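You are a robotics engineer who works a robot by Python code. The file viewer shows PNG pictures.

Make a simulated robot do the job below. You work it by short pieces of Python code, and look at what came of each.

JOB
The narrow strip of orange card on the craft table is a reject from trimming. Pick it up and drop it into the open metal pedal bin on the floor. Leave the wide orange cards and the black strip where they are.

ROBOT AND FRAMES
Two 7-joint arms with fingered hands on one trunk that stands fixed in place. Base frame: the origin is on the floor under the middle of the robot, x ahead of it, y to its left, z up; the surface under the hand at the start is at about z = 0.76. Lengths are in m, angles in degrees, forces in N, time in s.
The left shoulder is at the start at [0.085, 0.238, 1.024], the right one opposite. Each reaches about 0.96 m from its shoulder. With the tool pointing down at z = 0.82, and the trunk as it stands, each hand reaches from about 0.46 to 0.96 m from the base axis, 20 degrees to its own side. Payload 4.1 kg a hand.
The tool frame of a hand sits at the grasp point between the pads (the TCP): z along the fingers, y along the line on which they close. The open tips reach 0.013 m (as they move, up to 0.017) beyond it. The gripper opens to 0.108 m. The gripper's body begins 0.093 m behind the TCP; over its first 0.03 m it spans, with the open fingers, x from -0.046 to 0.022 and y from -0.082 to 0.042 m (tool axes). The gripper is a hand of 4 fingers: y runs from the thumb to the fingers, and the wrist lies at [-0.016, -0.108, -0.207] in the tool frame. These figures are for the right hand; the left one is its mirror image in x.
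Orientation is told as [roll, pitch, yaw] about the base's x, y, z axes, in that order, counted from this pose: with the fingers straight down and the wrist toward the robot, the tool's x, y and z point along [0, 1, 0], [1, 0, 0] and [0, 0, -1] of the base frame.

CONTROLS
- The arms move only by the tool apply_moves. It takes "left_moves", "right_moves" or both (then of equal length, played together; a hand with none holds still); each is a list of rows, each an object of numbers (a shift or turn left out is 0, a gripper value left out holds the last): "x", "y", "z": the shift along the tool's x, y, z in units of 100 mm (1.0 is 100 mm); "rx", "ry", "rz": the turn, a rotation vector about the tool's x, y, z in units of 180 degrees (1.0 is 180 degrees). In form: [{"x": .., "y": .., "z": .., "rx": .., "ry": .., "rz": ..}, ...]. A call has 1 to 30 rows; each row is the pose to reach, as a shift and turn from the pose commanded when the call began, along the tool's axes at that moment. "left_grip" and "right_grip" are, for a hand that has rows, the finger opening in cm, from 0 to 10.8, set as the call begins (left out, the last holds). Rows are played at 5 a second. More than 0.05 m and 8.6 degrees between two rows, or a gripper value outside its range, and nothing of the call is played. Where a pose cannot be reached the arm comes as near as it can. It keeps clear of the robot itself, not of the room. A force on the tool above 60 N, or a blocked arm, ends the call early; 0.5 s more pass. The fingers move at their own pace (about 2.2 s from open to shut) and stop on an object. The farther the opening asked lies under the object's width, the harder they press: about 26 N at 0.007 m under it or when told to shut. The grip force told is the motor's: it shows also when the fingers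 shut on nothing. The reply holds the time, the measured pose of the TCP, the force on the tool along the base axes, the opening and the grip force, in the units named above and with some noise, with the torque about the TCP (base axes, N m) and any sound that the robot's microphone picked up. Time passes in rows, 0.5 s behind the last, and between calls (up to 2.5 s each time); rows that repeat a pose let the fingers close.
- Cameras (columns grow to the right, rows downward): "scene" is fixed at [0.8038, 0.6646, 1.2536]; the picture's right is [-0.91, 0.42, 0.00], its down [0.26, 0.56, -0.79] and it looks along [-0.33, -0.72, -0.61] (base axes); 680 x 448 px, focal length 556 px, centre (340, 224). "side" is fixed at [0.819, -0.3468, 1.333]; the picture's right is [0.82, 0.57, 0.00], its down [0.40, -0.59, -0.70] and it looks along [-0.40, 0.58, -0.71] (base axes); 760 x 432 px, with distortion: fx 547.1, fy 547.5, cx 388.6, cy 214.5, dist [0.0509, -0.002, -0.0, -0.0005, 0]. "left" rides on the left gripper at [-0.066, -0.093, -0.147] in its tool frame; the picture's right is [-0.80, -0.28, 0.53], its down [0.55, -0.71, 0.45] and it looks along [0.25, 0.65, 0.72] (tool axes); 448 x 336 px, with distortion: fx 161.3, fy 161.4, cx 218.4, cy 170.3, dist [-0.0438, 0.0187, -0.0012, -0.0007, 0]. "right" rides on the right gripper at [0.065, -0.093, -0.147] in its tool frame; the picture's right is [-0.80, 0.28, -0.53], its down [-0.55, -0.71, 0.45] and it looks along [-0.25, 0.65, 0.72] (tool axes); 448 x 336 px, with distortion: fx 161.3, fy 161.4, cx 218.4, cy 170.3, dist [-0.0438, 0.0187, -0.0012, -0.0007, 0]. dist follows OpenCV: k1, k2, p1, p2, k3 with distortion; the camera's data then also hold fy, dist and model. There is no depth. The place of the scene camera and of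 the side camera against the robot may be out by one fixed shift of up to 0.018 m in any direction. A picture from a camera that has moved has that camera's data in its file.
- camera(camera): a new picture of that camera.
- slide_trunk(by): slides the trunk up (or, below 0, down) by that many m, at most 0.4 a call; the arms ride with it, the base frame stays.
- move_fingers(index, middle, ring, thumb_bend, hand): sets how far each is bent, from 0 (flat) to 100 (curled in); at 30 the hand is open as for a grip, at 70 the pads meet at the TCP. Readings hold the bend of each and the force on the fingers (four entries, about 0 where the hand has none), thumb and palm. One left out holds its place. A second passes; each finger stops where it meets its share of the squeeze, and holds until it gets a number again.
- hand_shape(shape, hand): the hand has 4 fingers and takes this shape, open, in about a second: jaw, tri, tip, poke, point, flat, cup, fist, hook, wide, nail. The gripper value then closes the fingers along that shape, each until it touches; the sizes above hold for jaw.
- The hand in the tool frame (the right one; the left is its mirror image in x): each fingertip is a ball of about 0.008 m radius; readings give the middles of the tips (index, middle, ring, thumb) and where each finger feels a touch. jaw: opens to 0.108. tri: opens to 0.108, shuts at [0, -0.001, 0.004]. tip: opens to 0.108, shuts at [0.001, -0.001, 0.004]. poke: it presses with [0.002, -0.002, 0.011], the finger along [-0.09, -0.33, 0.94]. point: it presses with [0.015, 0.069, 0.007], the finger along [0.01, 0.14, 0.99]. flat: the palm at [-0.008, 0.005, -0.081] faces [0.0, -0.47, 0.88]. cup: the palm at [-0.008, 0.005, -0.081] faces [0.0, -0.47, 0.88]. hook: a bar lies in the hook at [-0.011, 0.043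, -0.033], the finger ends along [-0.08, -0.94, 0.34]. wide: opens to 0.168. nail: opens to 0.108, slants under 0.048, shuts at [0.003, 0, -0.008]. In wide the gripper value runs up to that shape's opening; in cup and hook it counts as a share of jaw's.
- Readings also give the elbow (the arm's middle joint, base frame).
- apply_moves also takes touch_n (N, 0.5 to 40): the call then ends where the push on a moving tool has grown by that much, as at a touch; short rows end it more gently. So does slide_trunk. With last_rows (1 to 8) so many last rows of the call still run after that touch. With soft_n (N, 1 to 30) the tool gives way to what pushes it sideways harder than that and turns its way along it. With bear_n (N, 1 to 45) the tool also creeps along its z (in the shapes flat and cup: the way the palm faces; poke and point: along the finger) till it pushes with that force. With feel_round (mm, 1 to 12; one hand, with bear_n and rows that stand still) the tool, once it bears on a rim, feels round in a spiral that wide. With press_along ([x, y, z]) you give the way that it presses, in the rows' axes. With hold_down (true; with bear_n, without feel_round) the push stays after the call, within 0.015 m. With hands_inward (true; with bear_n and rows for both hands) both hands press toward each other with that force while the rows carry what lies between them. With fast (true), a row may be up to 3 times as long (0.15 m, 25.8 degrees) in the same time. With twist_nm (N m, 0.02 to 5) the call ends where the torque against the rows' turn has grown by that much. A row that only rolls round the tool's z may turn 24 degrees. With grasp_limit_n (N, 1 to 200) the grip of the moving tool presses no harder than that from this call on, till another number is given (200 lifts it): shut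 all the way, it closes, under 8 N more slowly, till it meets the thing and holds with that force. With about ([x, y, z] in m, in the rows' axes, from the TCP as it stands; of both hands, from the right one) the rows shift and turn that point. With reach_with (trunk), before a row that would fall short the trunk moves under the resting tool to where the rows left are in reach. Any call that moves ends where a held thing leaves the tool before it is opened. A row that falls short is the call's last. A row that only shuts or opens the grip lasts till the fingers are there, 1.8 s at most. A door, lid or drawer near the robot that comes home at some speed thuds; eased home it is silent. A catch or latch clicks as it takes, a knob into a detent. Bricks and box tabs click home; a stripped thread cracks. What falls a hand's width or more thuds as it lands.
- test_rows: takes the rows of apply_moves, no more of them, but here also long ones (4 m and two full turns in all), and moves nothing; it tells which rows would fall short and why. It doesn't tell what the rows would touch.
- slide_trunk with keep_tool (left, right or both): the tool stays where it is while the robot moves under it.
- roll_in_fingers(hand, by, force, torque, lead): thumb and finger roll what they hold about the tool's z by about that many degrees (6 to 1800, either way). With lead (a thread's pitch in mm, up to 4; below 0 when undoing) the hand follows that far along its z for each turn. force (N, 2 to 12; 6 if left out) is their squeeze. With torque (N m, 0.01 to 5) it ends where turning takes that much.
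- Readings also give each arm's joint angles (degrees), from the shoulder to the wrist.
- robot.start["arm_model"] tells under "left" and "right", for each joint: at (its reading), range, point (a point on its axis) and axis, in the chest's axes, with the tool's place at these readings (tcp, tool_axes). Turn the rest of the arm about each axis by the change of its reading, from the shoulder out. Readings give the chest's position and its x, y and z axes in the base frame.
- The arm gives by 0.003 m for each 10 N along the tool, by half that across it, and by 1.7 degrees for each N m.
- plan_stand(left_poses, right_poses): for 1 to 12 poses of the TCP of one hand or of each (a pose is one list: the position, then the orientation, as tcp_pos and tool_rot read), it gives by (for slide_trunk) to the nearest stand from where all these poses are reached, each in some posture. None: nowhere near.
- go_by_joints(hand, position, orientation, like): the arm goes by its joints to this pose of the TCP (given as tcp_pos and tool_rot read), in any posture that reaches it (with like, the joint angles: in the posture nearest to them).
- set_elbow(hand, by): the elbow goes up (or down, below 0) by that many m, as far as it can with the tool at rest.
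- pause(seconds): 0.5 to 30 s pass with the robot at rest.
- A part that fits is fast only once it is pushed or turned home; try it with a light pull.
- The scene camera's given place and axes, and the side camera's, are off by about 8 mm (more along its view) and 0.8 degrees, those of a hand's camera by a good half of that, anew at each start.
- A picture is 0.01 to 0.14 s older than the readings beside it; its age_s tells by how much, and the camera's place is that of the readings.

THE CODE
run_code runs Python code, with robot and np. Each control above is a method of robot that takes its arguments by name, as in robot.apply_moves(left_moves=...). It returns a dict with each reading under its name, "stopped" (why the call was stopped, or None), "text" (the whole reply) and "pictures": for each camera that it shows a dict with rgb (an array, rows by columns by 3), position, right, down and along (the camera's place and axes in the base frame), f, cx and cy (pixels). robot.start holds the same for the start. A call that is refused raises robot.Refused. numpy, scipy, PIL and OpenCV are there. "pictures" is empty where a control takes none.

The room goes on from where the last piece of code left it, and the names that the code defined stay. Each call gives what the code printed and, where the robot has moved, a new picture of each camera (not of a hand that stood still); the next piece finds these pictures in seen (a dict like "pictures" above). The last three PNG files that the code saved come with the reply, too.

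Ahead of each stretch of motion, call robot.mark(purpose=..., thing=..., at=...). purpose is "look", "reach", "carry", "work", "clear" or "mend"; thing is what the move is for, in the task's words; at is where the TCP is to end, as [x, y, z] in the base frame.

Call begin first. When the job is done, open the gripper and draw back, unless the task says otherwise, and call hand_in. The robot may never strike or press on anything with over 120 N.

Request:
begin()

```text
The code runs in /workdir/runs/start0.
time: 0.0
left_tcp_pos: [0.5472, 0.3191, 0.9421]
left_tool_rot: [0.0, 0.1, -0.1]
left_force: [0.3, -0.6, 0.1]
left_ft_torque: [0.0, 0.01, 0.02]
left_gripper_width: 0.1078
left_grasp_force: 0.0
left_shape: jaw
left_bend: [30.0, 30.0, 30.0, 30.0]
left_finger forces: [0.1, 0.1, 0.0, 0.1, 0.0, 0.0]
left_fingertips: [[-0.0091, 0.0607, 0.0036], [0.0102, 0.0611, 0.0038], [0.0281, 0.0614, -0.0006], [0.0071, -0.0606, 0.0016]]
left_joint angles: [41.8, 65.0, -11.0, 136.4, 64.8, -105.6, 57.9]
left_elbow: [0.2842, 0.5558, 0.9395]
right_tcp_pos: [0.6539, -0.1121, 0.9263]
right_tool_rot: [-0.1, 0.1, 0.0]
right_force: [-0.4, 0.5, 0.3]
right_ft_torque: [0.02, 0.01, -0.01]
right_gripper_width: 0.1078
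right_grasp_force: 0.1
right_shape: jaw
right_bend: [30.0, 30.0, 30.0, 30.0]
right_finger forces: [0.0, 0.0, 0.0, 0.0, 0.1, 0.0]
right_fingertips: [[0.0086, 0.061, 0.005], [-0.0103, 0.062, 0.0034], [-0.0279, 0.062, -0.0005], [-0.0069, -0.0612, 0.0019]]
right_joint angles: [71.5, 46.1, -49.1, 117.8, 53.8, -100.6, 73.9]
right_elbow: [0.4261, -0.4205, 0.9973]
trunk travel left (down, up): [-0.525, 0.415]
chest position: [0.0045, 0.0006, 1.0181]
chest axes: [[1.0, -0.0002, -0.0041], [0.0002, 1.0, -0.0008], [0.0041, 0.0008, 1.0]]
at 0 s; pictures: scene, right, left, side
```

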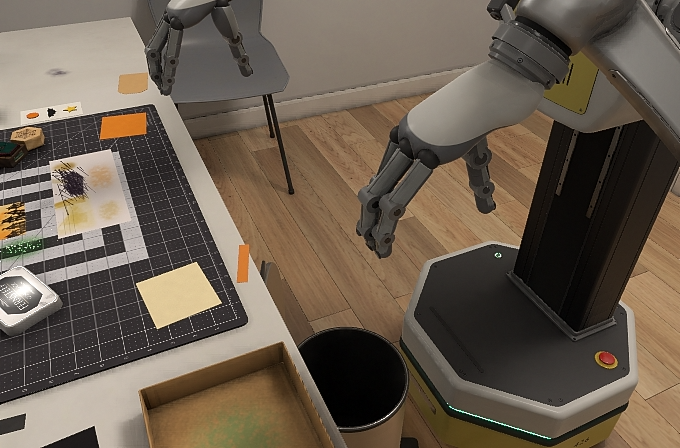

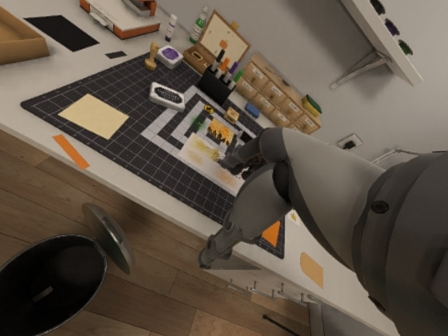

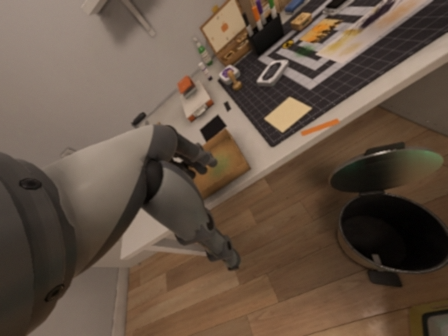

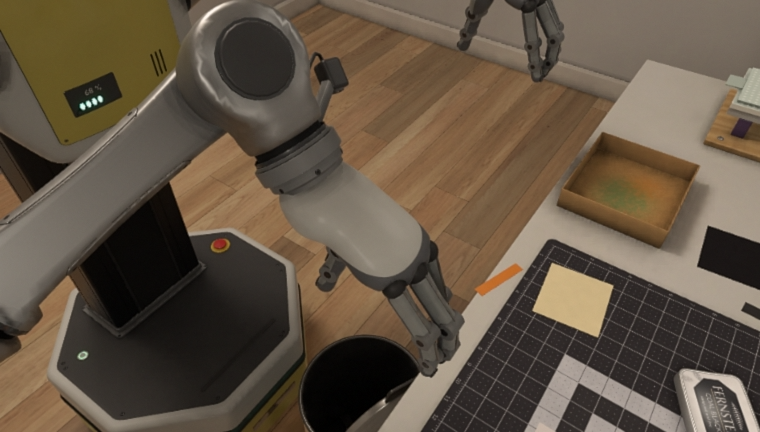

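```python
import numpy as np, cv2
from PIL import Image
S=robot.start
print(S.keys())
P=S['pictures']
for k,v in P.items():
    print(k,{a:(b if a!='rgb' else b.shape) for a,b in v.items()})
print(S['arm_model'])
def crop(p,x0,y0,x1,y1,s,name):
    im=Image.fromarray(p['rgb'][y0:y1,x0:x1]).resize(((x1-x0)*s,(y1-y0)*s),Image.BICUBIC); im.save(name)
crop(P['scene'],200,220,300,310,10,'a.png')
crop(P['side'],450,240,550,320,10,'b.png')
crop(P['right'],30,110,130,190,10,'c.png')
```

```text
dict_keys(['stopped', 'text', 'time', 'left_tcp_pos', 'left_tool_rot', 'left_force', 'left_ft_torque', 'left_gripper_width', 'left_grasp_force', 'left_shape', 'left_bend', 'left_finger forces', 'left_fingertips', 'left_joint angles', 'left_elbow', 'right_tcp_pos', 'right_tool_rot', 'right_force', 'right_ft_torque', 'right_gripper_width', 'right_grasp_force', 'right_shape', 'right_bend', 'right_finger forces', 'right_fingertips', 'right_joint angles', 'right_elbow', 'trunk travel left (down, up)', 'chest position', 'chest axes', 'pictures', 'arm_model'])
scene {'position': array([0.8038, 0.6646, 1.2536]), 'right': array([-0.9089,  0.4169,  0.    ]), 'down': array([ 0.2563,  0.5587, -0.7887]), 'along': array([-0.3288, -0.7169, -0.6147]), 'f': 555.6, 'cx': 340.0, 'cy': 224.0, 'age_s': 0.023, 'rgb': (448, 680, 3)}
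right {'position': array([ 0.5612, -0.0463,  1.0749]), 'right': array([ 0.2847, -0.7966,  0.5332]), 'down': array([-0.7059, -0.5506, -0.4457]), 'along': array([ 0.6486, -0.2495, -0.7191]), 'f': 161.3, 'cx': 218.4, 'cy': 170.3, 'fy': 161.4, 'dist': array([-0.0438,  0.0187, -0.0012, -0.0007,  0.    ]), 'model': 'radial', 'age_s': 0.041, 'rgb': (336, 448, 3)}
left {'position': array([0.4554, 0.2523, 1.0891]), 'right': array([-0.2831, -0.7987, -0.5311]), 'down': array([-0.7072,  0.5478, -0.4469]), 'along': array([ 0.6479,  0.249 , -0.72  ]), 'f': 161.3, 'cx': 218.4, 'cy': 170.3, 'fy': 161.4, 'dist': array([-0.0438,  0.0187, -0.0012, -0.0007,  0.    ]), 'model': 'radial', 'age_s': 0.04, 'rgb': (336, 448, 3)}
side {'position': array([ 0.819 , -0.3468,  1.333 ]), 'right': array([0.8238, 0.5668, 0.    ]), 'down': array([ 0.4039, -0.587 , -0.7016]), 'along': array([-0.3977,  0.578 , -0.7126]), 'f': 547.1, 'cx': 388.6, 'cy': 214.5, 'fy': 547.5, 'dist': array([ 0.0509, -0.002 , -0.    , -0.0005,  0.    ]), 'model': 'radial', 'age_s': 0.038, 'rgb': (432, 760, 3)}
{'left': {'at': [41.79, 64.97, -10.99, 136.37, 64.83, -105.62, 57.9], 'range': [[-66.0, 170.0], [-23.0, 147.0], [-147.0, 147.0], [2.0, 144.0], [-164.0, 164.0], [-115.0, 115.0], [-172.0, 172.0]], 'point': [[0.0659, 0.1648, 0.0007], [0.0803, 0.2368, 0.0061], [0.1319, 0.3351, -0.0234], [0.2782, 0.5555, -0.0769], [0.3325, 0.4814, -0.016], [0.431, 0.3328, 0.1352], [0.4644, 0.3328, 0.0915]], 'axis': [[0.0012, -0.9551, -0.2963], [0.743, -0.1974, 0.6395], [-0.4488, -0.8558, 0.2572], [0.3458, -0.4318, -0.8331], [-0.2436, 0.8161, -0.5241], [-0.6731, -0.5313, -0.5145], [-0.607, -0.0007, 0.7947]], 'slides': [False, False, False, False, False, False, False], 'tcp': [0.5406, 0.3168, -0.0711], 'tool_axes': [[-0.0004, 1.0, 0.0006], [1.0, 0.0004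, 0.0064], [0.0064, 0.0006, -1.0]]}, 'right': {'at': [71.47, 46.14, -49.07, 117.77, 53.85, -100.63, 73.94], 'range': [[-66.0, 170.0], [-23.0, 147.0], [-147.0, 147.0], [2.0, 144.0], [-164.0, 164.0], [-115.0, 115.0], [-172.0, 172.0]], 'point': [[0.0659, -0.1665, 0.0004], [0.0864, -0.2357, 0.0146], [0.1818, -0.2982, 0.0009], [0.4217, -0.4196, -0.0221], [0.464, -0.3235, 0.0118], [0.5369, -0.1296, 0.12], [0.5703, -0.1295, 0.0763]], 'axis': [[-0.0012, -0.9556, 0.2948], [-0.3142, -0.2795, -0.9073], [0.8302, -0.5445, -0.1197], [-0.0644, -0.3069, 0.9496], [0.1033, 0.9444, 0.3122], [0.7635, -0.2765, 0.5837], [0.6075, 0.0008, -0.7943]], 'slides': [False, False, False, False, False, False, False], 'tcp': [0.6466, -0.1132, -0.0862], 'tool_axes': [[-0.0006, 1.0, 0.0006], [1.0, 0.0006, 0.0071], [0.0071, 0.0006, -1.0]]}}
at 0 s; pictures: a.png, b.png, c.png
```

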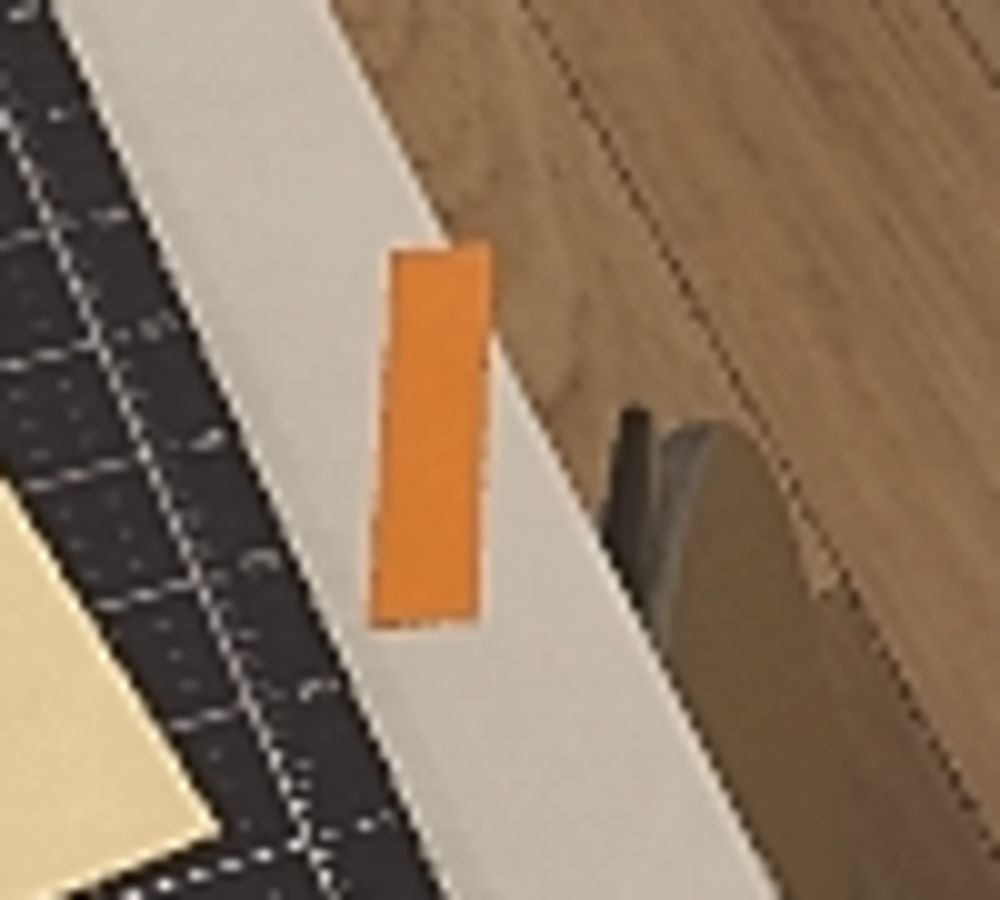

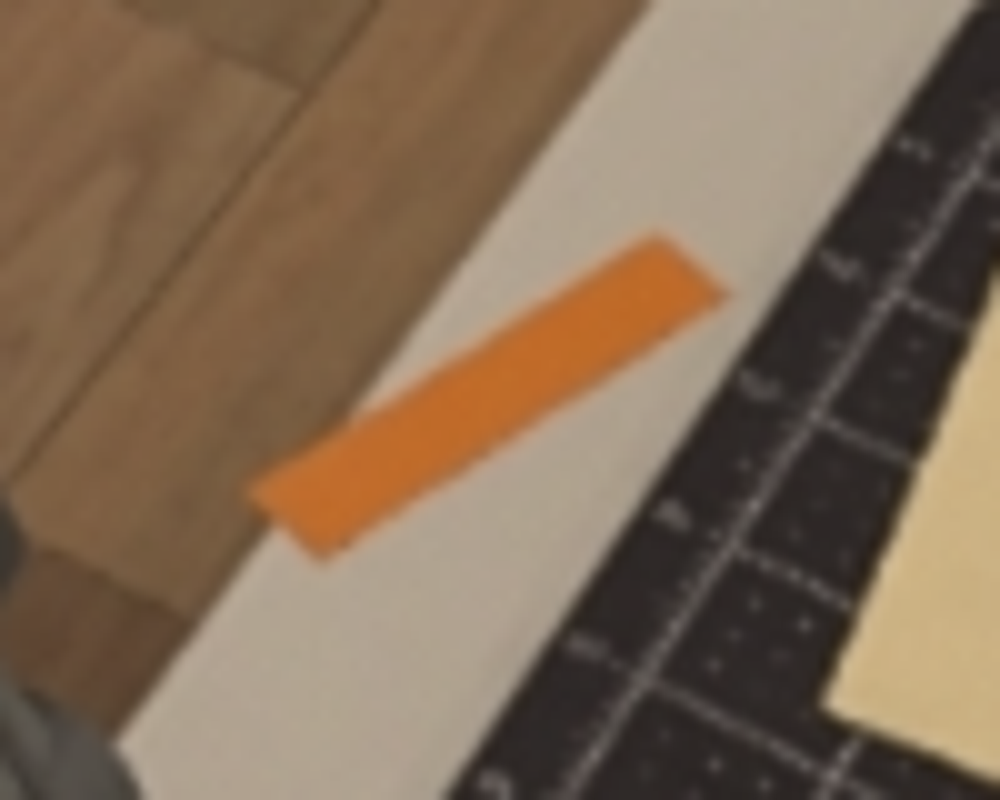

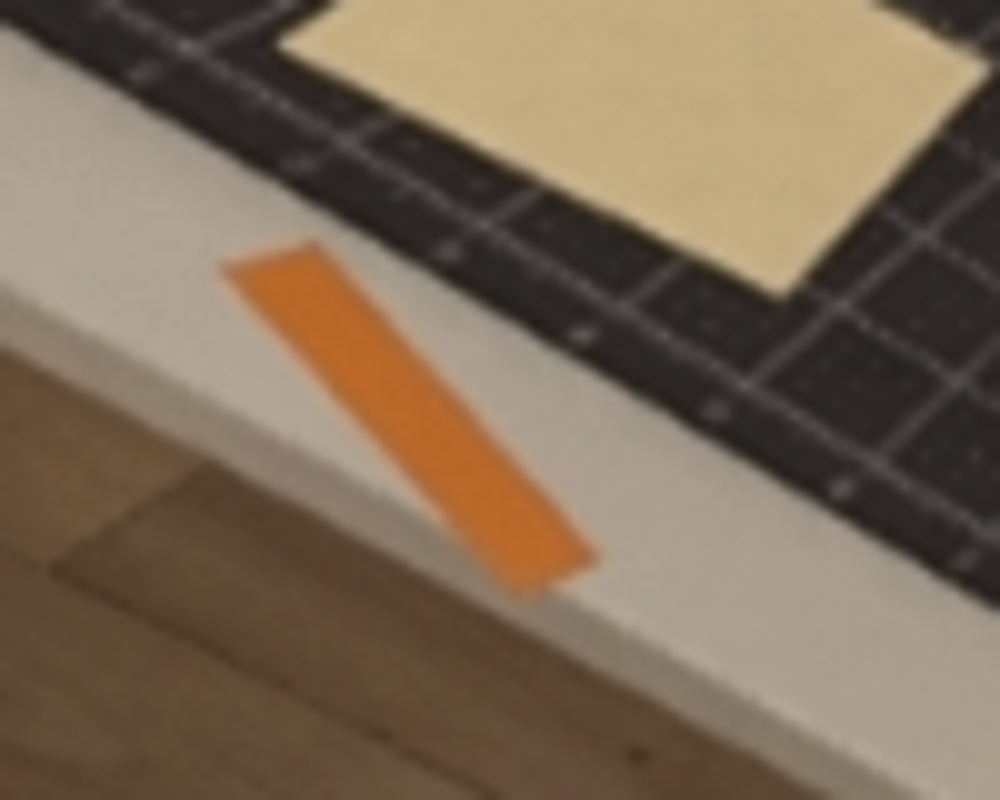

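```python
def ray(p,u,v):
    K=np.array([[p['f'],0,p['cx']],[0,p.get('fy',p['f']),p['cy']],[0,0,1.]])
    d=np.array(p.get('dist',np.zeros(5)),float)
    n=cv2.undistortPointsIter(np.array([[[u,v]]],float),K,d,None,None,(3,100,1e-9))[0,0] if hasattr(cv2,'undistortPointsIter') else cv2.undistortPoints(np.array([[[u,v]]],float),K,d)[0,0]
    r=n[0]*p['right']+n[1]*p['down']+p['along']
    return np.array(p['position']),r/np.linalg.norm(r)
def onz(p,u,v,z):
    o,r=ray(p,u,v); return o+r*(z-o[2])/r[2]
def proj(p,X):
    X=np.atleast_2d(X)-p['position']
    c=np.stack([X@p['right'],X@p['down'],X@p['along']],1)
    K=np.array([[p['f'],0,p['cx']],[0,p.get('fy',p['f']),p['cy']],[0,0,1.]])
    return cv2.projectPoints(c,np.zeros(3),np.zeros(3),K,np.array(p.get('dist',np.zeros(5)),float))[0][:,0]
def tri(rs):
    A=np.zeros((3,3));b=np.zeros(3)
    for o,r in rs:
        M=np.eye(3)-np.outer(r,r);A+=M;b+=M@o
    X=np.linalg.solve(A,b)
    return X,[round(float(np.linalg.norm(np.cross(X-o,r))),4) for o,r in rs]
np.set_printoptions(precision=4,suppress=True)
# corners: A near-outer (overhang), B near-inner, C far-inner, D far-outer
def px(x0,y0,s,l): return [(x0+a/s-.5,y0+b/s-.5) for a,b in l]
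cs={'scene':px(200,220,10,[(493,241),(392,252),(368,630),(478,623)]),
'side':px(450,240,10,[(243,494),(322,568),(733,294),(660,229)]),
'right':px(30,110,10,[(520,602),(602,560),(316,240),(219,266)])}
for i in range(4):
    print('ABCD'[i],tri([ray(P[k],*cs[k][i]) for k in cs]))
    for k in cs: print('   ',k,onz(P[k],*cs[k][i],0.76))
crop(P['left'],280,90,380,170,10,'a.png')
crop(P['left'],310,120,448,300,6,'b.png')
crop(P['right'],0,180,160,336,6,'c.png')
```

```text
A (array([0.6692, 0.0719, 0.7571]), [0.0027, 0.0034, 0.0011])
    scene [0.6728 0.0764 0.76  ]
    side [0.6666 0.0692 0.76  ]
    right [0.669  0.0718 0.76  ]
B (array([0.6827, 0.0682, 0.7566]), [0.0026, 0.0033, 0.0014])
    scene [0.6861 0.0729 0.76  ]
    side [0.6804 0.0646 0.76  ]
    right [0.6822 0.0683 0.76  ]
C (array([0.7069, 0.1395, 0.7564]), [0.0026, 0.0032, 0.0011])
    scene [0.7103 0.144  0.76  ]
    side [0.7045 0.1356 0.76  ]
    right [0.7062 0.1384 0.76  ]
D (array([0.694 , 0.144 , 0.7565]), [0.0024, 0.0031, 0.0011])
    scene [0.6972 0.1486 0.76  ]
    side [0.6917 0.1404 0.76  ]
    right [0.6935 0.1428 0.76  ]
at 0 s; pictures: a.png, b.png, c.png
```

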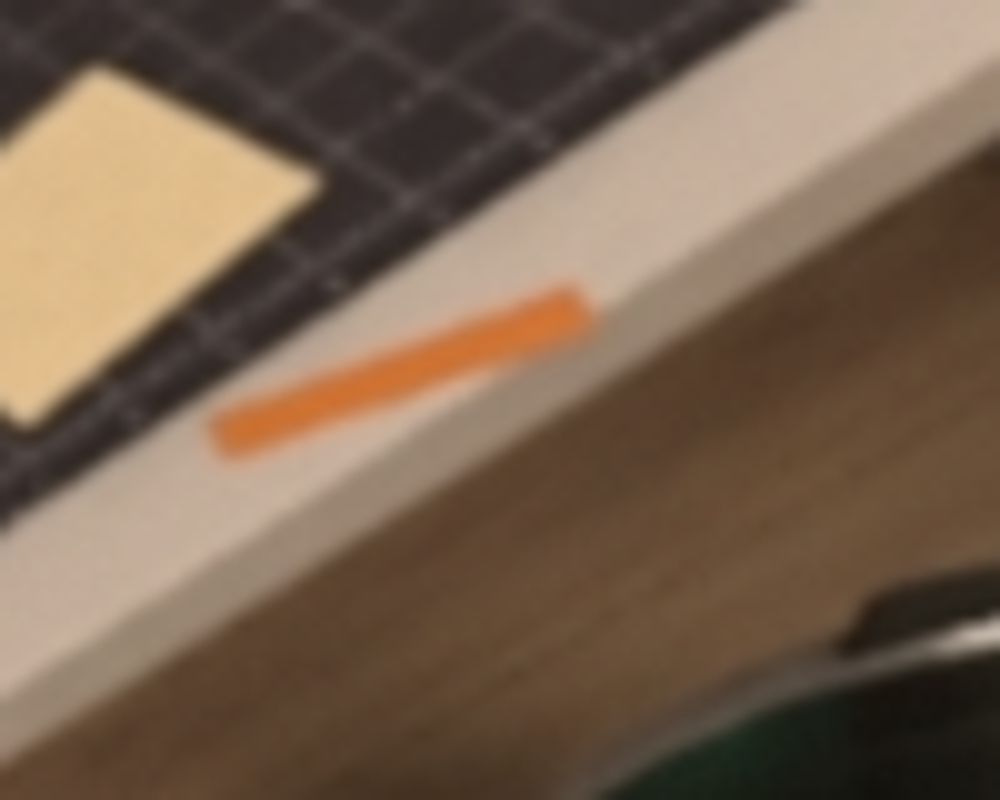

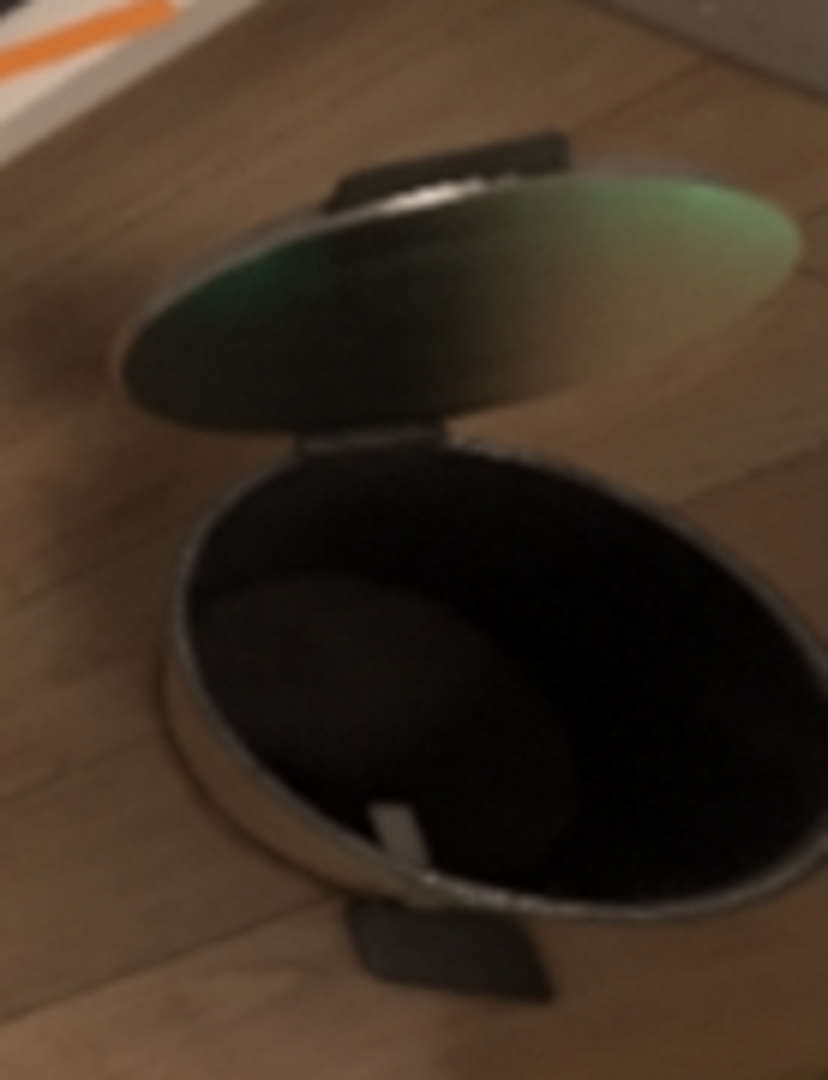

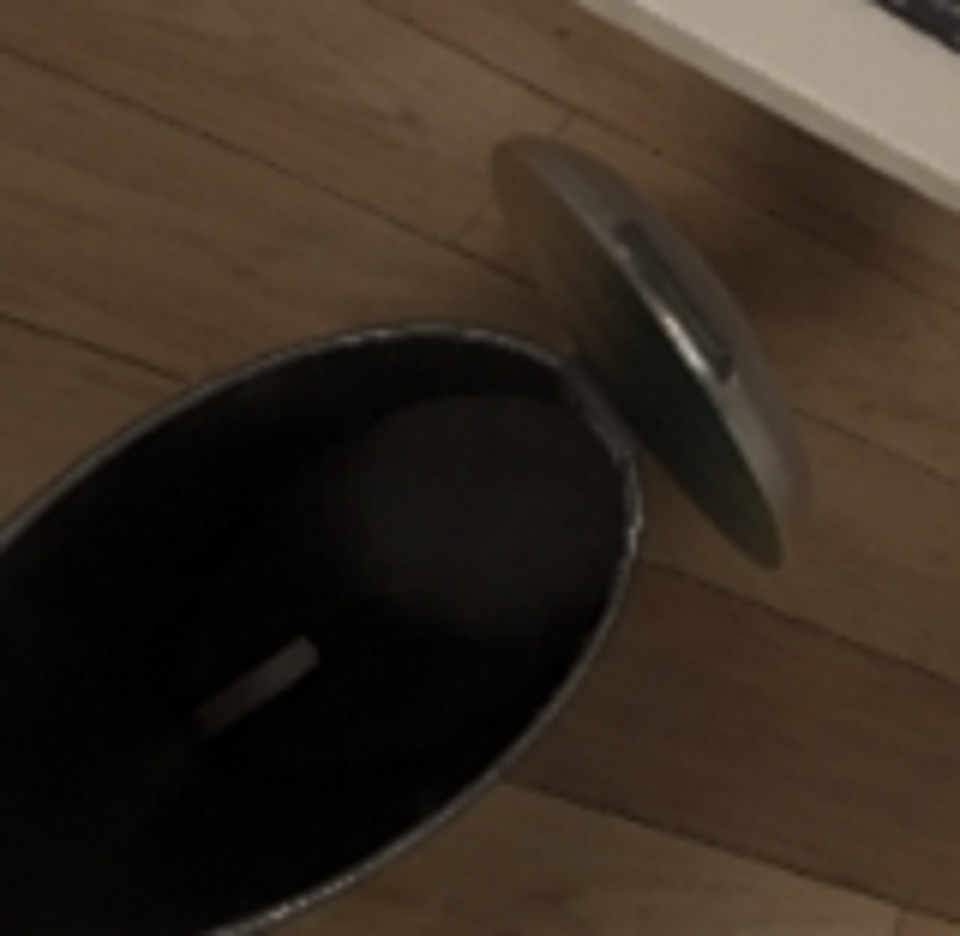

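```python
cs['left']=px(280,90,10,[(603,328),(574,280),(204,422),(230,466)])
for i in range(4):
    print('ABCD'[i],tri([ray(P[k],*cs[k][i]) for k in cs]), tri([ray(P[k],*cs[k][i]) for k in ('left','right')]))
zt=0.757
edges={'scene':px(200,220,10,[(330,0),(450,243),(497,340),(600,545),(780,900)]),
'side':px(450,240,10,[(652,0),(352,412),(275,525),(117,745)]),
'right':px(30,110,10,[(0,285),(440,520),(560,590),(950,800)]),
'left':px(280,90,10,[(0,695),(490,378),(600,315),(1000,55)])}
for k in edges: print(k,[onz(P[k],*e,zt)[:2] for e in edges[k]])
low={'right':px(30,110,10,[(0,345),(830,800)]),'left':px(280,90,10,[(0,765),(1000,135)])}
for k in low:
    for e in low[k]:
        o,r=ray(P[k],*e); print(k,'lower edge', o+r*(0.675-o[0])/r[0])
mat={'scene':px(200,220,10,[(52,0),(450,900)]),'side':px(450,240,10,[(978,0),(445,800)]),'right':px(30,110,10,[(0,20),(1000,605)])}
for k in mat: print('mat',k,[onz(P[k],*e,zt)[:2] for e in mat[k]])
crop(P['scene'],250,250,430,448,5,'a.png')
crop(P['side'],280,310,450,432,6,'b.png')
Image.fromarray(P['scene']['rgb']).resize((1360,896),Image.BICUBIC).save('c.png')
```

```text
A (array([0.6697, 0.0728, 0.7569]), [0.0023, 0.0041, 0.0004, 0.0021]) (array([0.6711, 0.0737, 0.7556]), [0.0006, 0.0006])
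B (array([0.6833, 0.0687, 0.7569]), [0.0021, 0.004, 0.0006, 0.002]) (array([0.6841, 0.0697, 0.7572]), [0.0008, 0.0008])
C (array([0.7075, 0.1405, 0.7564]), [0.0022, 0.0041, 0.0003, 0.0024]) (array([0.7093, 0.1418, 0.755 ]), [0.0008, 0.0008])
D (array([0.6941, 0.1446, 0.7563]), [0.0022, 0.0034, 0.0009, 0.001]) (array([0.6952, 0.1453, 0.7555]), [0.0002, 0.0002])
scene [array([0.6773, 0.0098]), array([0.6775, 0.0708]), array([0.6778, 0.0933]), array([0.6777, 0.1381]), array([0.6776, 0.2073])]
side [array([0.6721, 0.1805]), array([0.6712, 0.0914]), array([0.6715, 0.0694]), array([0.6713, 0.0281])]
right [array([0.6745, 0.1583]), array([0.6755, 0.0912]), array([0.6751, 0.0702]), array([ 0.6768, -0.0014])]
left [array([0.6751, 0.2172]), array([0.6756, 0.0962]), array([0.674 , 0.0726]), array([ 0.6749, -0.0104])]
right lower edge [0.675  0.1667 0.7307]
right lower edge [0.675  0.0192 0.7307]
left lower edge [0.675  0.2247 0.7312]
left lower edge [ 0.675  -0.0157  0.7311]
mat scene [array([ 0.7144, -0.0072]), array([0.714 , 0.1906])]
mat side [array([0.7097, 0.2064]), array([0.7086, 0.0441])]
mat right [array([0.7133, 0.1954]), array([0.7149, 0.0148])]
at 0 s; pictures: a.png, b.png, c.png
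```

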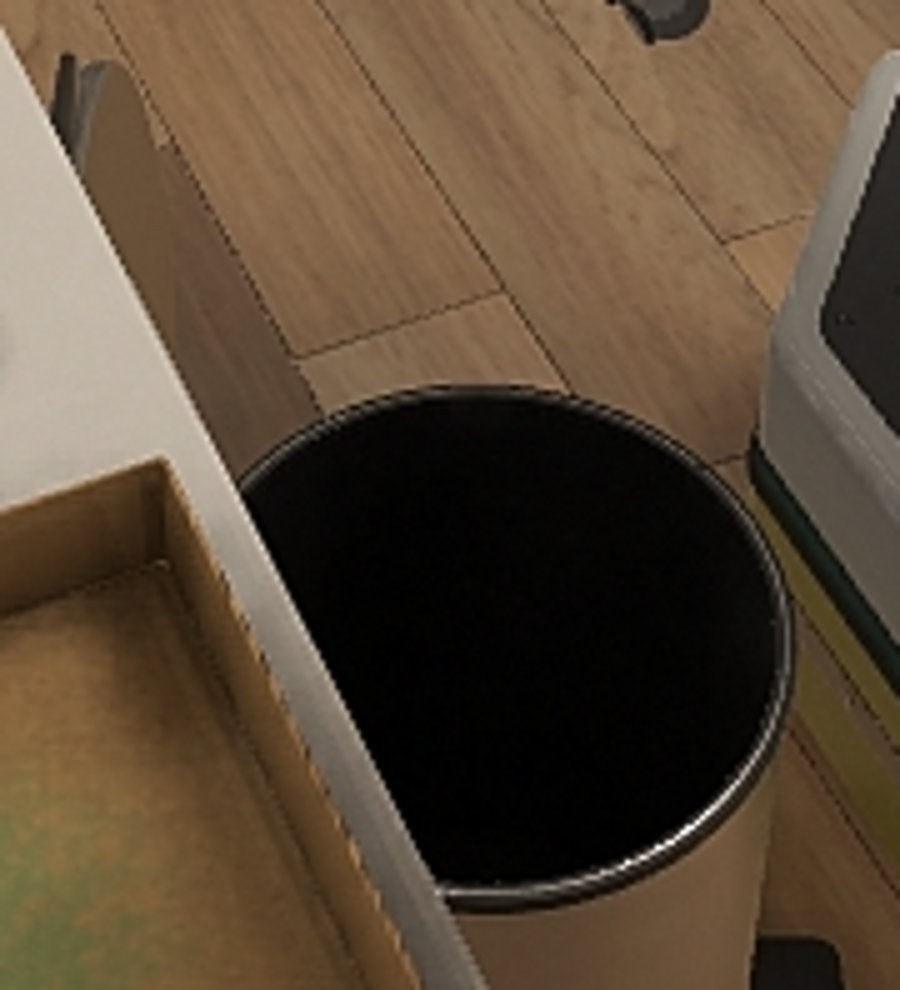

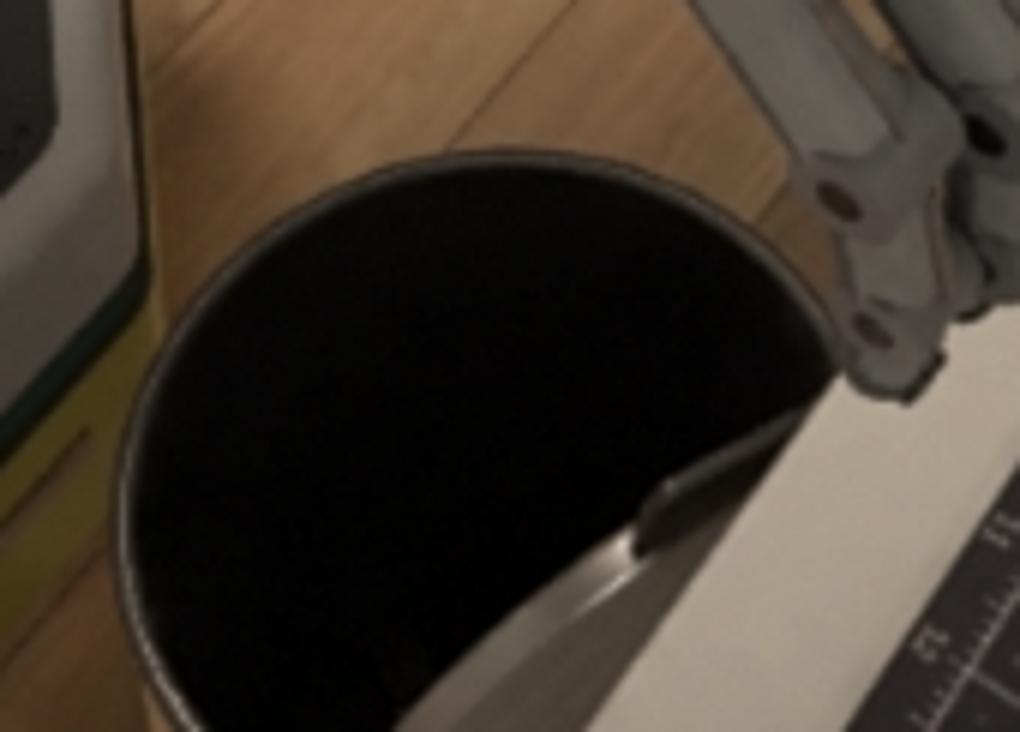

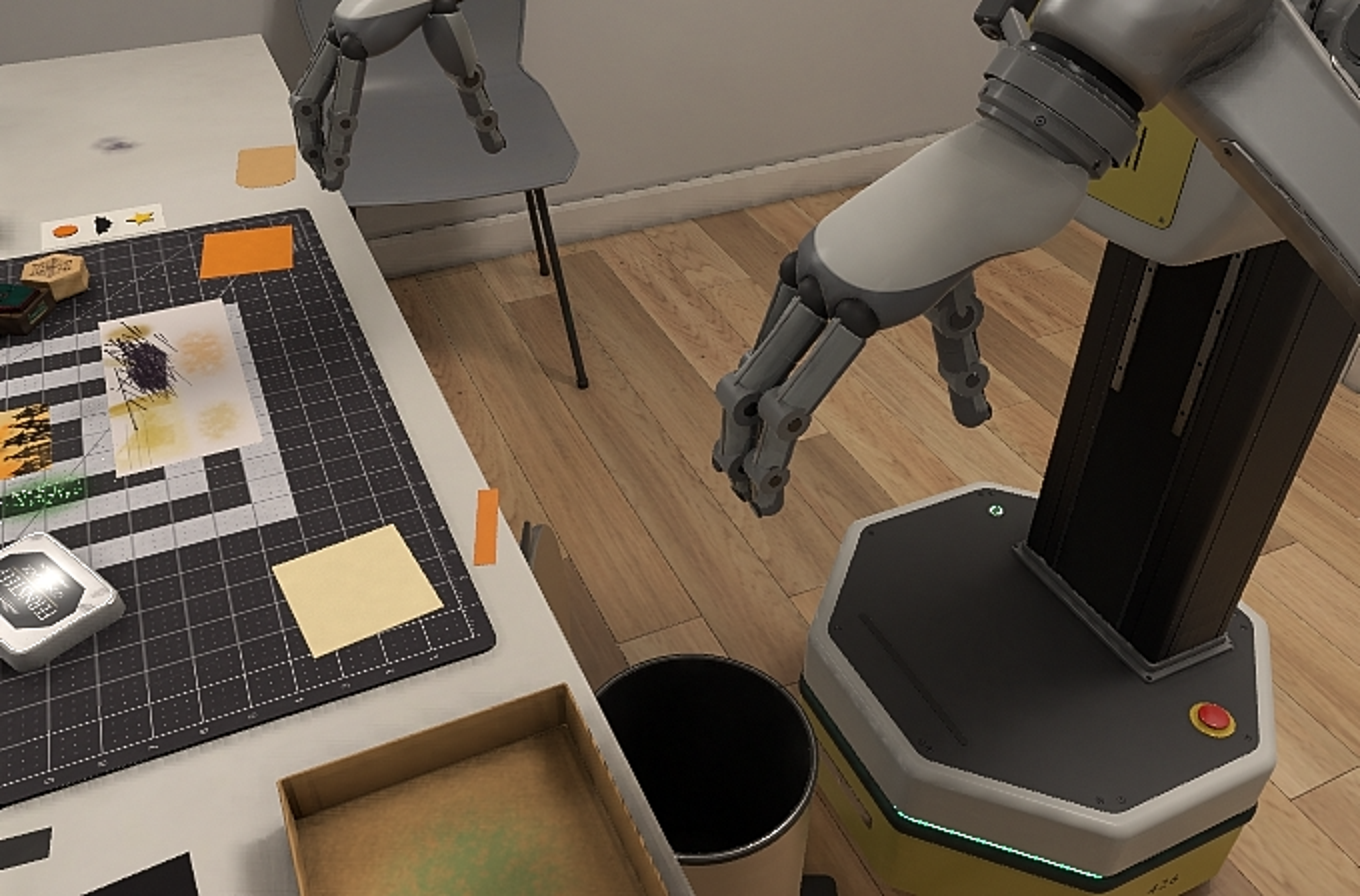

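```python
from scipy.optimize import least_squares
rim={'scene':px(250,250,5,[(250,482),(340,415),(480,388),(620,412),(730,490),(788,630),(760,760),(680,840),(560,888),(450,893)]),
'side':px(280,310,6,[(195,725),(135,610),(124,500),(160,370),(260,240),(400,165),(500,155),(640,185),(760,255),(830,345)]),
'left':px(310,120,6,[(250,478),(190,560),(185,640),(240,750),(330,830),(450,888),(620,912),(760,890),(820,660),(700,530),(560,462)]),
'right':px(0,180,6,[(0,545),(150,420),(300,345),(430,326),(540,350),(636,520),(600,640),(500,770),(380,860),(230,930)])}
def res(q):
    out=[]
    for k in rim:
        for e in rim[k]:
            X=onz(P[k],*e,q[2]); out.append(np.hypot(X[0]-q[0],X[1]-q[1])-q[3])
    return out
r=least_squares(res,[0.5,0.1,0.4,0.1]); print(r.x,np.array(r.fun))
# lid tab ends
print(tri([ray(P['left'],*px(310,120,6,[(565,135)])[0]),ray(P['right'],*px(0,180,6,[(728,372)])[0]),ray(P['scene'],*px(250,250,5,[(68,56)])[0]),ray(P['side'],*px(280,310,6,[(665,485)])[0])]))
print(tri([ray(P['left'],*px(310,120,6,[(345,180)])[0]),ray(P['right'],*px(0,180,6,[(625,228)])[0])]))
print('hinge',tri([ray(P['left'],*px(310,120,6,[(370,440)])[0]),ray(P['right'],*px(0,180,6,[(600,410)])[0])]))
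Image.fromarray(P['right']['rgb']).resize((1344,1008),Image.BICUBIC).save('a.png')
Image.fromarray(P['left']['rgb']).resize((1344,1008),Image.BICUBIC).save('b.png')
Image.fromarray(P['side']['rgb']).resize((1520,864),Image.BICUBIC).save('c.png')
```

```text
[0.4999 0.0431 0.3379 0.1214] [ 0.0013  0.0021 -0.0012 -0.0017 -0.0038 -0.0052 -0.0019 -0.001   0.0003
  0.0016  0.0022  0.0052  0.0067  0.0071  0.0078  0.0065  0.0022 -0.0044
 -0.0069 -0.0091  0.0024  0.0005  0.0007  0.0009  0.0015  0.0014 -0.0018
 -0.0018 -0.0041 -0.      0.0009 -0.0001  0.0019  0.0046  0.0031  0.0014
 -0.0025 -0.0036 -0.0036 -0.0044 -0.0052]
(array([ 0.6197, -0.0466,  0.6122]), [0.0017, 0.0024, 0.0049, 0.0053])
(array([0.6483, 0.0151, 0.6121]), [0.0009, 0.0009])
hinge (array([ 0.6081, -0.0029,  0.3503]), [0.0005, 0.0005])
at 0 s; pictures: a.png, b.png, c.png
```

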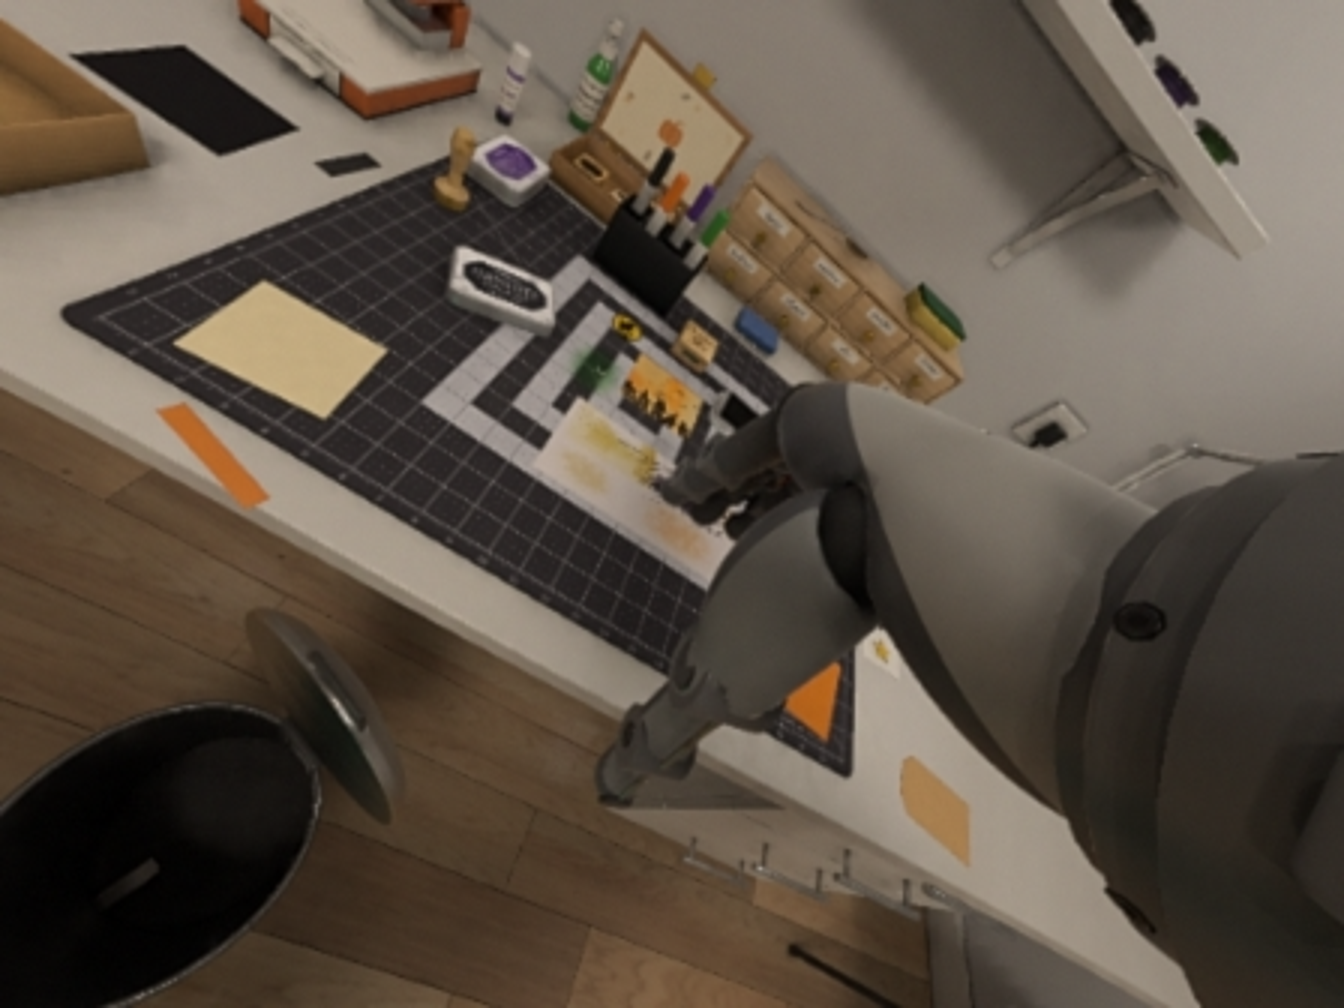

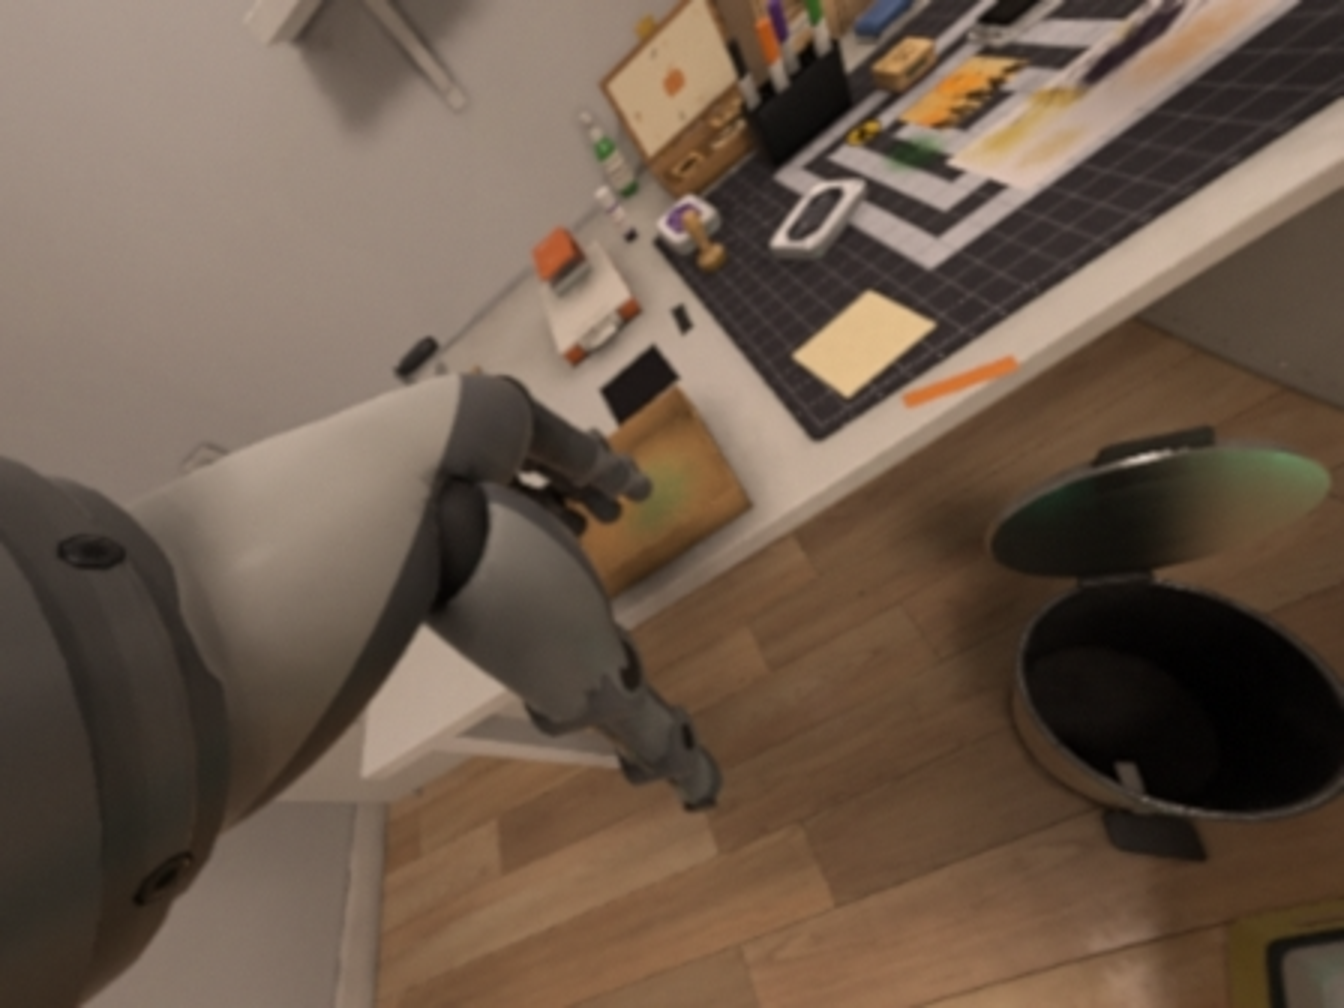

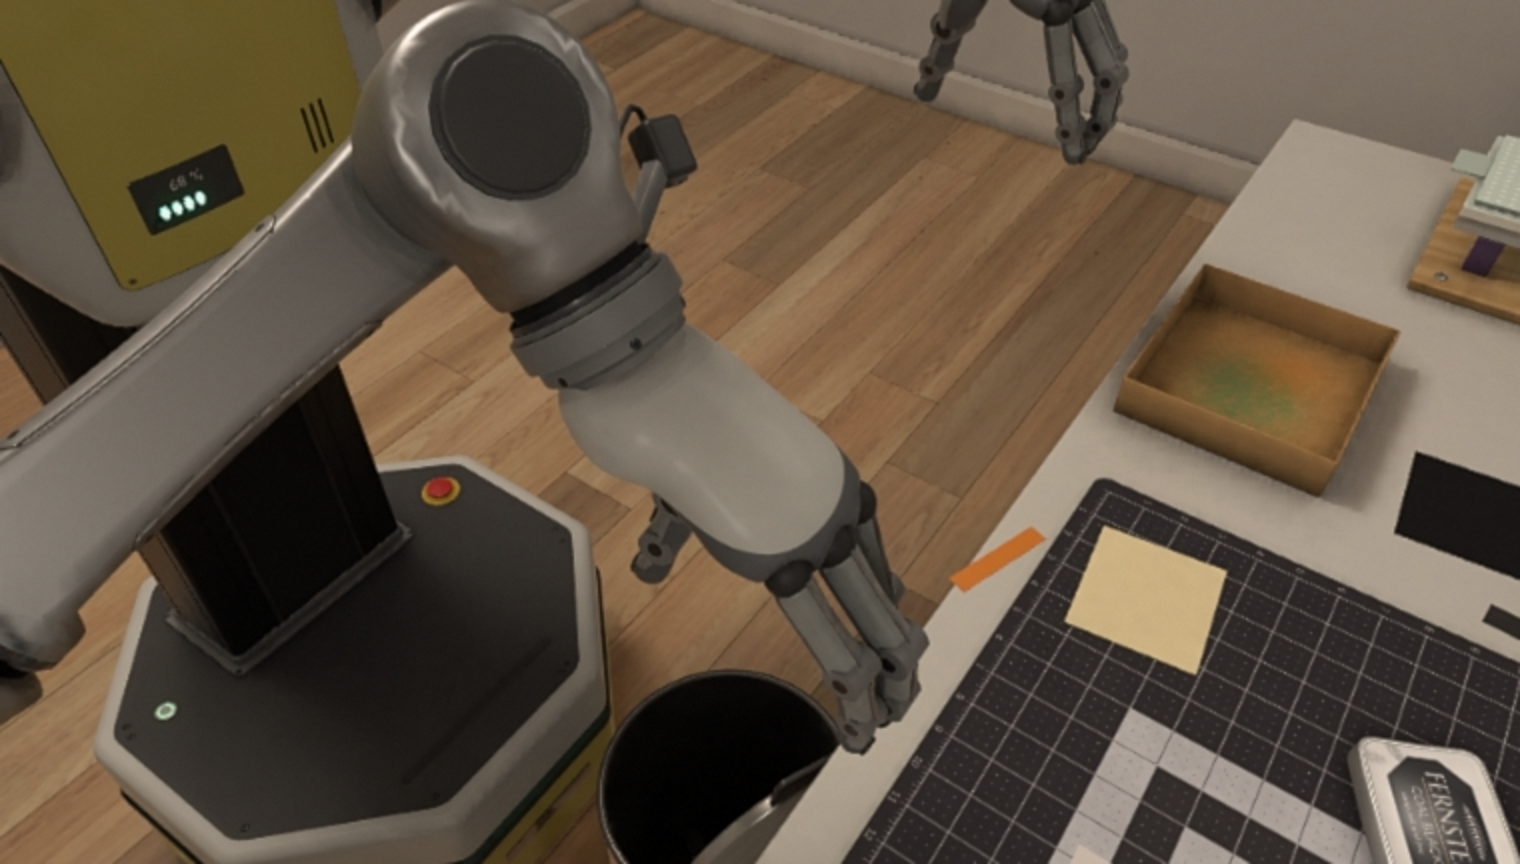

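```python
from scipy.spatial.transform import Rotation as Ro, Slerp
from scipy.interpolate import CubicSpline, PchipInterpolator
R0=np.array([[0,1,0],[1,0,0],[0,0,-1.]]).T
def RM(rpy): return Ro.from_euler('xyz',rpy,degrees=True).as_matrix()@R0
def RPY(R): return Ro.from_matrix(R@R0.T).as_euler('xyz',degrees=True)
def pose(r,h): return np.array(r[h+'_tcp_pos'],float),RM(r[h+'_tool_rot'])
def rows(p0,poses):
    out=[]
    for p,R in poses:
        d=p0[1].T@(p-p0[0])/0.1; w=Ro.from_matrix(p0[1].T@R).as_rotvec()/np.pi
        out.append(dict(x=float(d[0]),y=float(d[1]),z=float(d[2]),rx=float(w[0]),ry=float(w[1]),rz=float(w[2])))
    return out
def ease(n,a=0.25):
    t=np.linspace(0,1,2001); v=np.minimum(1,np.minimum(t,1-t)/a+0.15); s=np.cumsum(v); s=(s-s[0])/(s[-1]-s[0])
    return np.interp(np.arange(1,n+1)/n,t,s)
def bez(c,s):
    c=[np.array(x,float) for x in c]
    while len(c)>1: c=[a*(1-s)+b*s for a,b in zip(c[:-1],c[1:])]
    return c[0]
def path(ctrl,Ra,Rb,n,rs=None):
    sl=Slerp([0,1],Ro.from_matrix([Ra,Rb]))
    return [(bez(ctrl,s),sl(min(1,max(0,rs(s) if rs else s))).as_matrix()) for s in ease(n)]
def steps(p0,ps):
    a=[p0]+ps
    return max(np.linalg.norm(b[0]-c[0]) for b,c in zip(a[:-1],a[1:])),max(np.degrees(Ro.from_matrix(b[1].T@c[1]).magnitude()) for b,c in zip(a[:-1],a[1:]))
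L0=pose(S,'left');Rr0=pose(S,'right')
E=np.array([0.7018,0.1432]); u=np.array([0.322,0.947])
M=E-0.0175*u
RL=RM([0,0,-18.8]); fm=np.array([0.0005,0.061,0.0037])
Lh=np.array([*M,0.757+0.008+0.025])-RL@fm
print(Lh)
Lp=path([L0[0],[0.58,0.22,0.92],Lh+[0,0,0.06],Lh],L0[1],RL,16)
for pit,yaw in((-90,35),(-80,35),(-90,45)):
    RR=RM([0,pit,yaw]); pin=np.array([0.655,0.117,0.757]); pre=pin-RR[:,2]*0.07
    Rp=path([Rr0[0],[0.60,-0.07,0.91],pre+[-0.02,-0.03,0.06],pre],Rr0[1],RR,16)
    print(steps(L0,Lp),steps(Rr0,Rp))
    t=robot.test_rows(left_moves=rows(L0,Lp+[Lp[-1]]*2),right_moves=rows(Rr0,Rp+[(pin-RR[:,2]*0.035,RR),(pin,RR)]))
    print(pit,yaw,t['text'])
print(robot.plan_stand(right_poses=[[0.655,0.117,0.757,0,-90,35],[0.49,0.05,0.42,0,0,20]])['text'])
```

```text
[0.6383 0.1458 0.7937]
(np.float64(0.02332369730894627), np.float64(1.4264122807093562)) (np.float64(0.023450216459482635), np.float64(7.269879806422143))
-90 35 every row is in reach
left fingertips at the last pose, as now bent (base frame): [[0.694, 0.116, 0.791], [0.701, 0.134, 0.791], [0.706, 0.151, 0.795], [0.583, 0.171, 0.793]]
right fingertips at the last pose, as now bent (base frame): [[0.652, 0.126, 0.819], [0.663, 0.111, 0.82], [0.67, 0.094, 0.82], [0.66, 0.112, 0.697]]
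(np.float64(0.02332369730894627), np.float64(1.4264122807093562)) (np.float64(0.022608262278936263), np.float64(6.57867291705335))
-80 35 every row is in reach
left fingertips at the last pose, as now bent (base frame): [[0.694, 0.116, 0.791], [0.701, 0.134, 0.791], [0.706, 0.151, 0.795], [0.583, 0.171, 0.793]]
right fingertips at the last pose, as now bent (base frame): [[0.661, 0.133, 0.818], [0.672, 0.117, 0.819], [0.679, 0.1, 0.819], [0.651, 0.106, 0.698]]
(np.float64(0.02332369730894627), np.float64(1.4264122807093562)) (np.float64(0.02254428293097008), np.float64(7.516634052874627))
-90 45 every row is in reach
left fingertips at the last pose, as now bent (base frame): [[0.694, 0.116, 0.791], [0.701, 0.134, 0.791], [0.706, 0.151, 0.795], [0.583, 0.171, 0.793]]
right fingertips at the last pose, as now bent (base frame): [[0.651, 0.126, 0.819], [0.664, 0.113, 0.82], [0.674, 0.097, 0.82], [0.661, 0.113, 0.697]]
by: -0.1
at 0 s; pictures: scene, side
```

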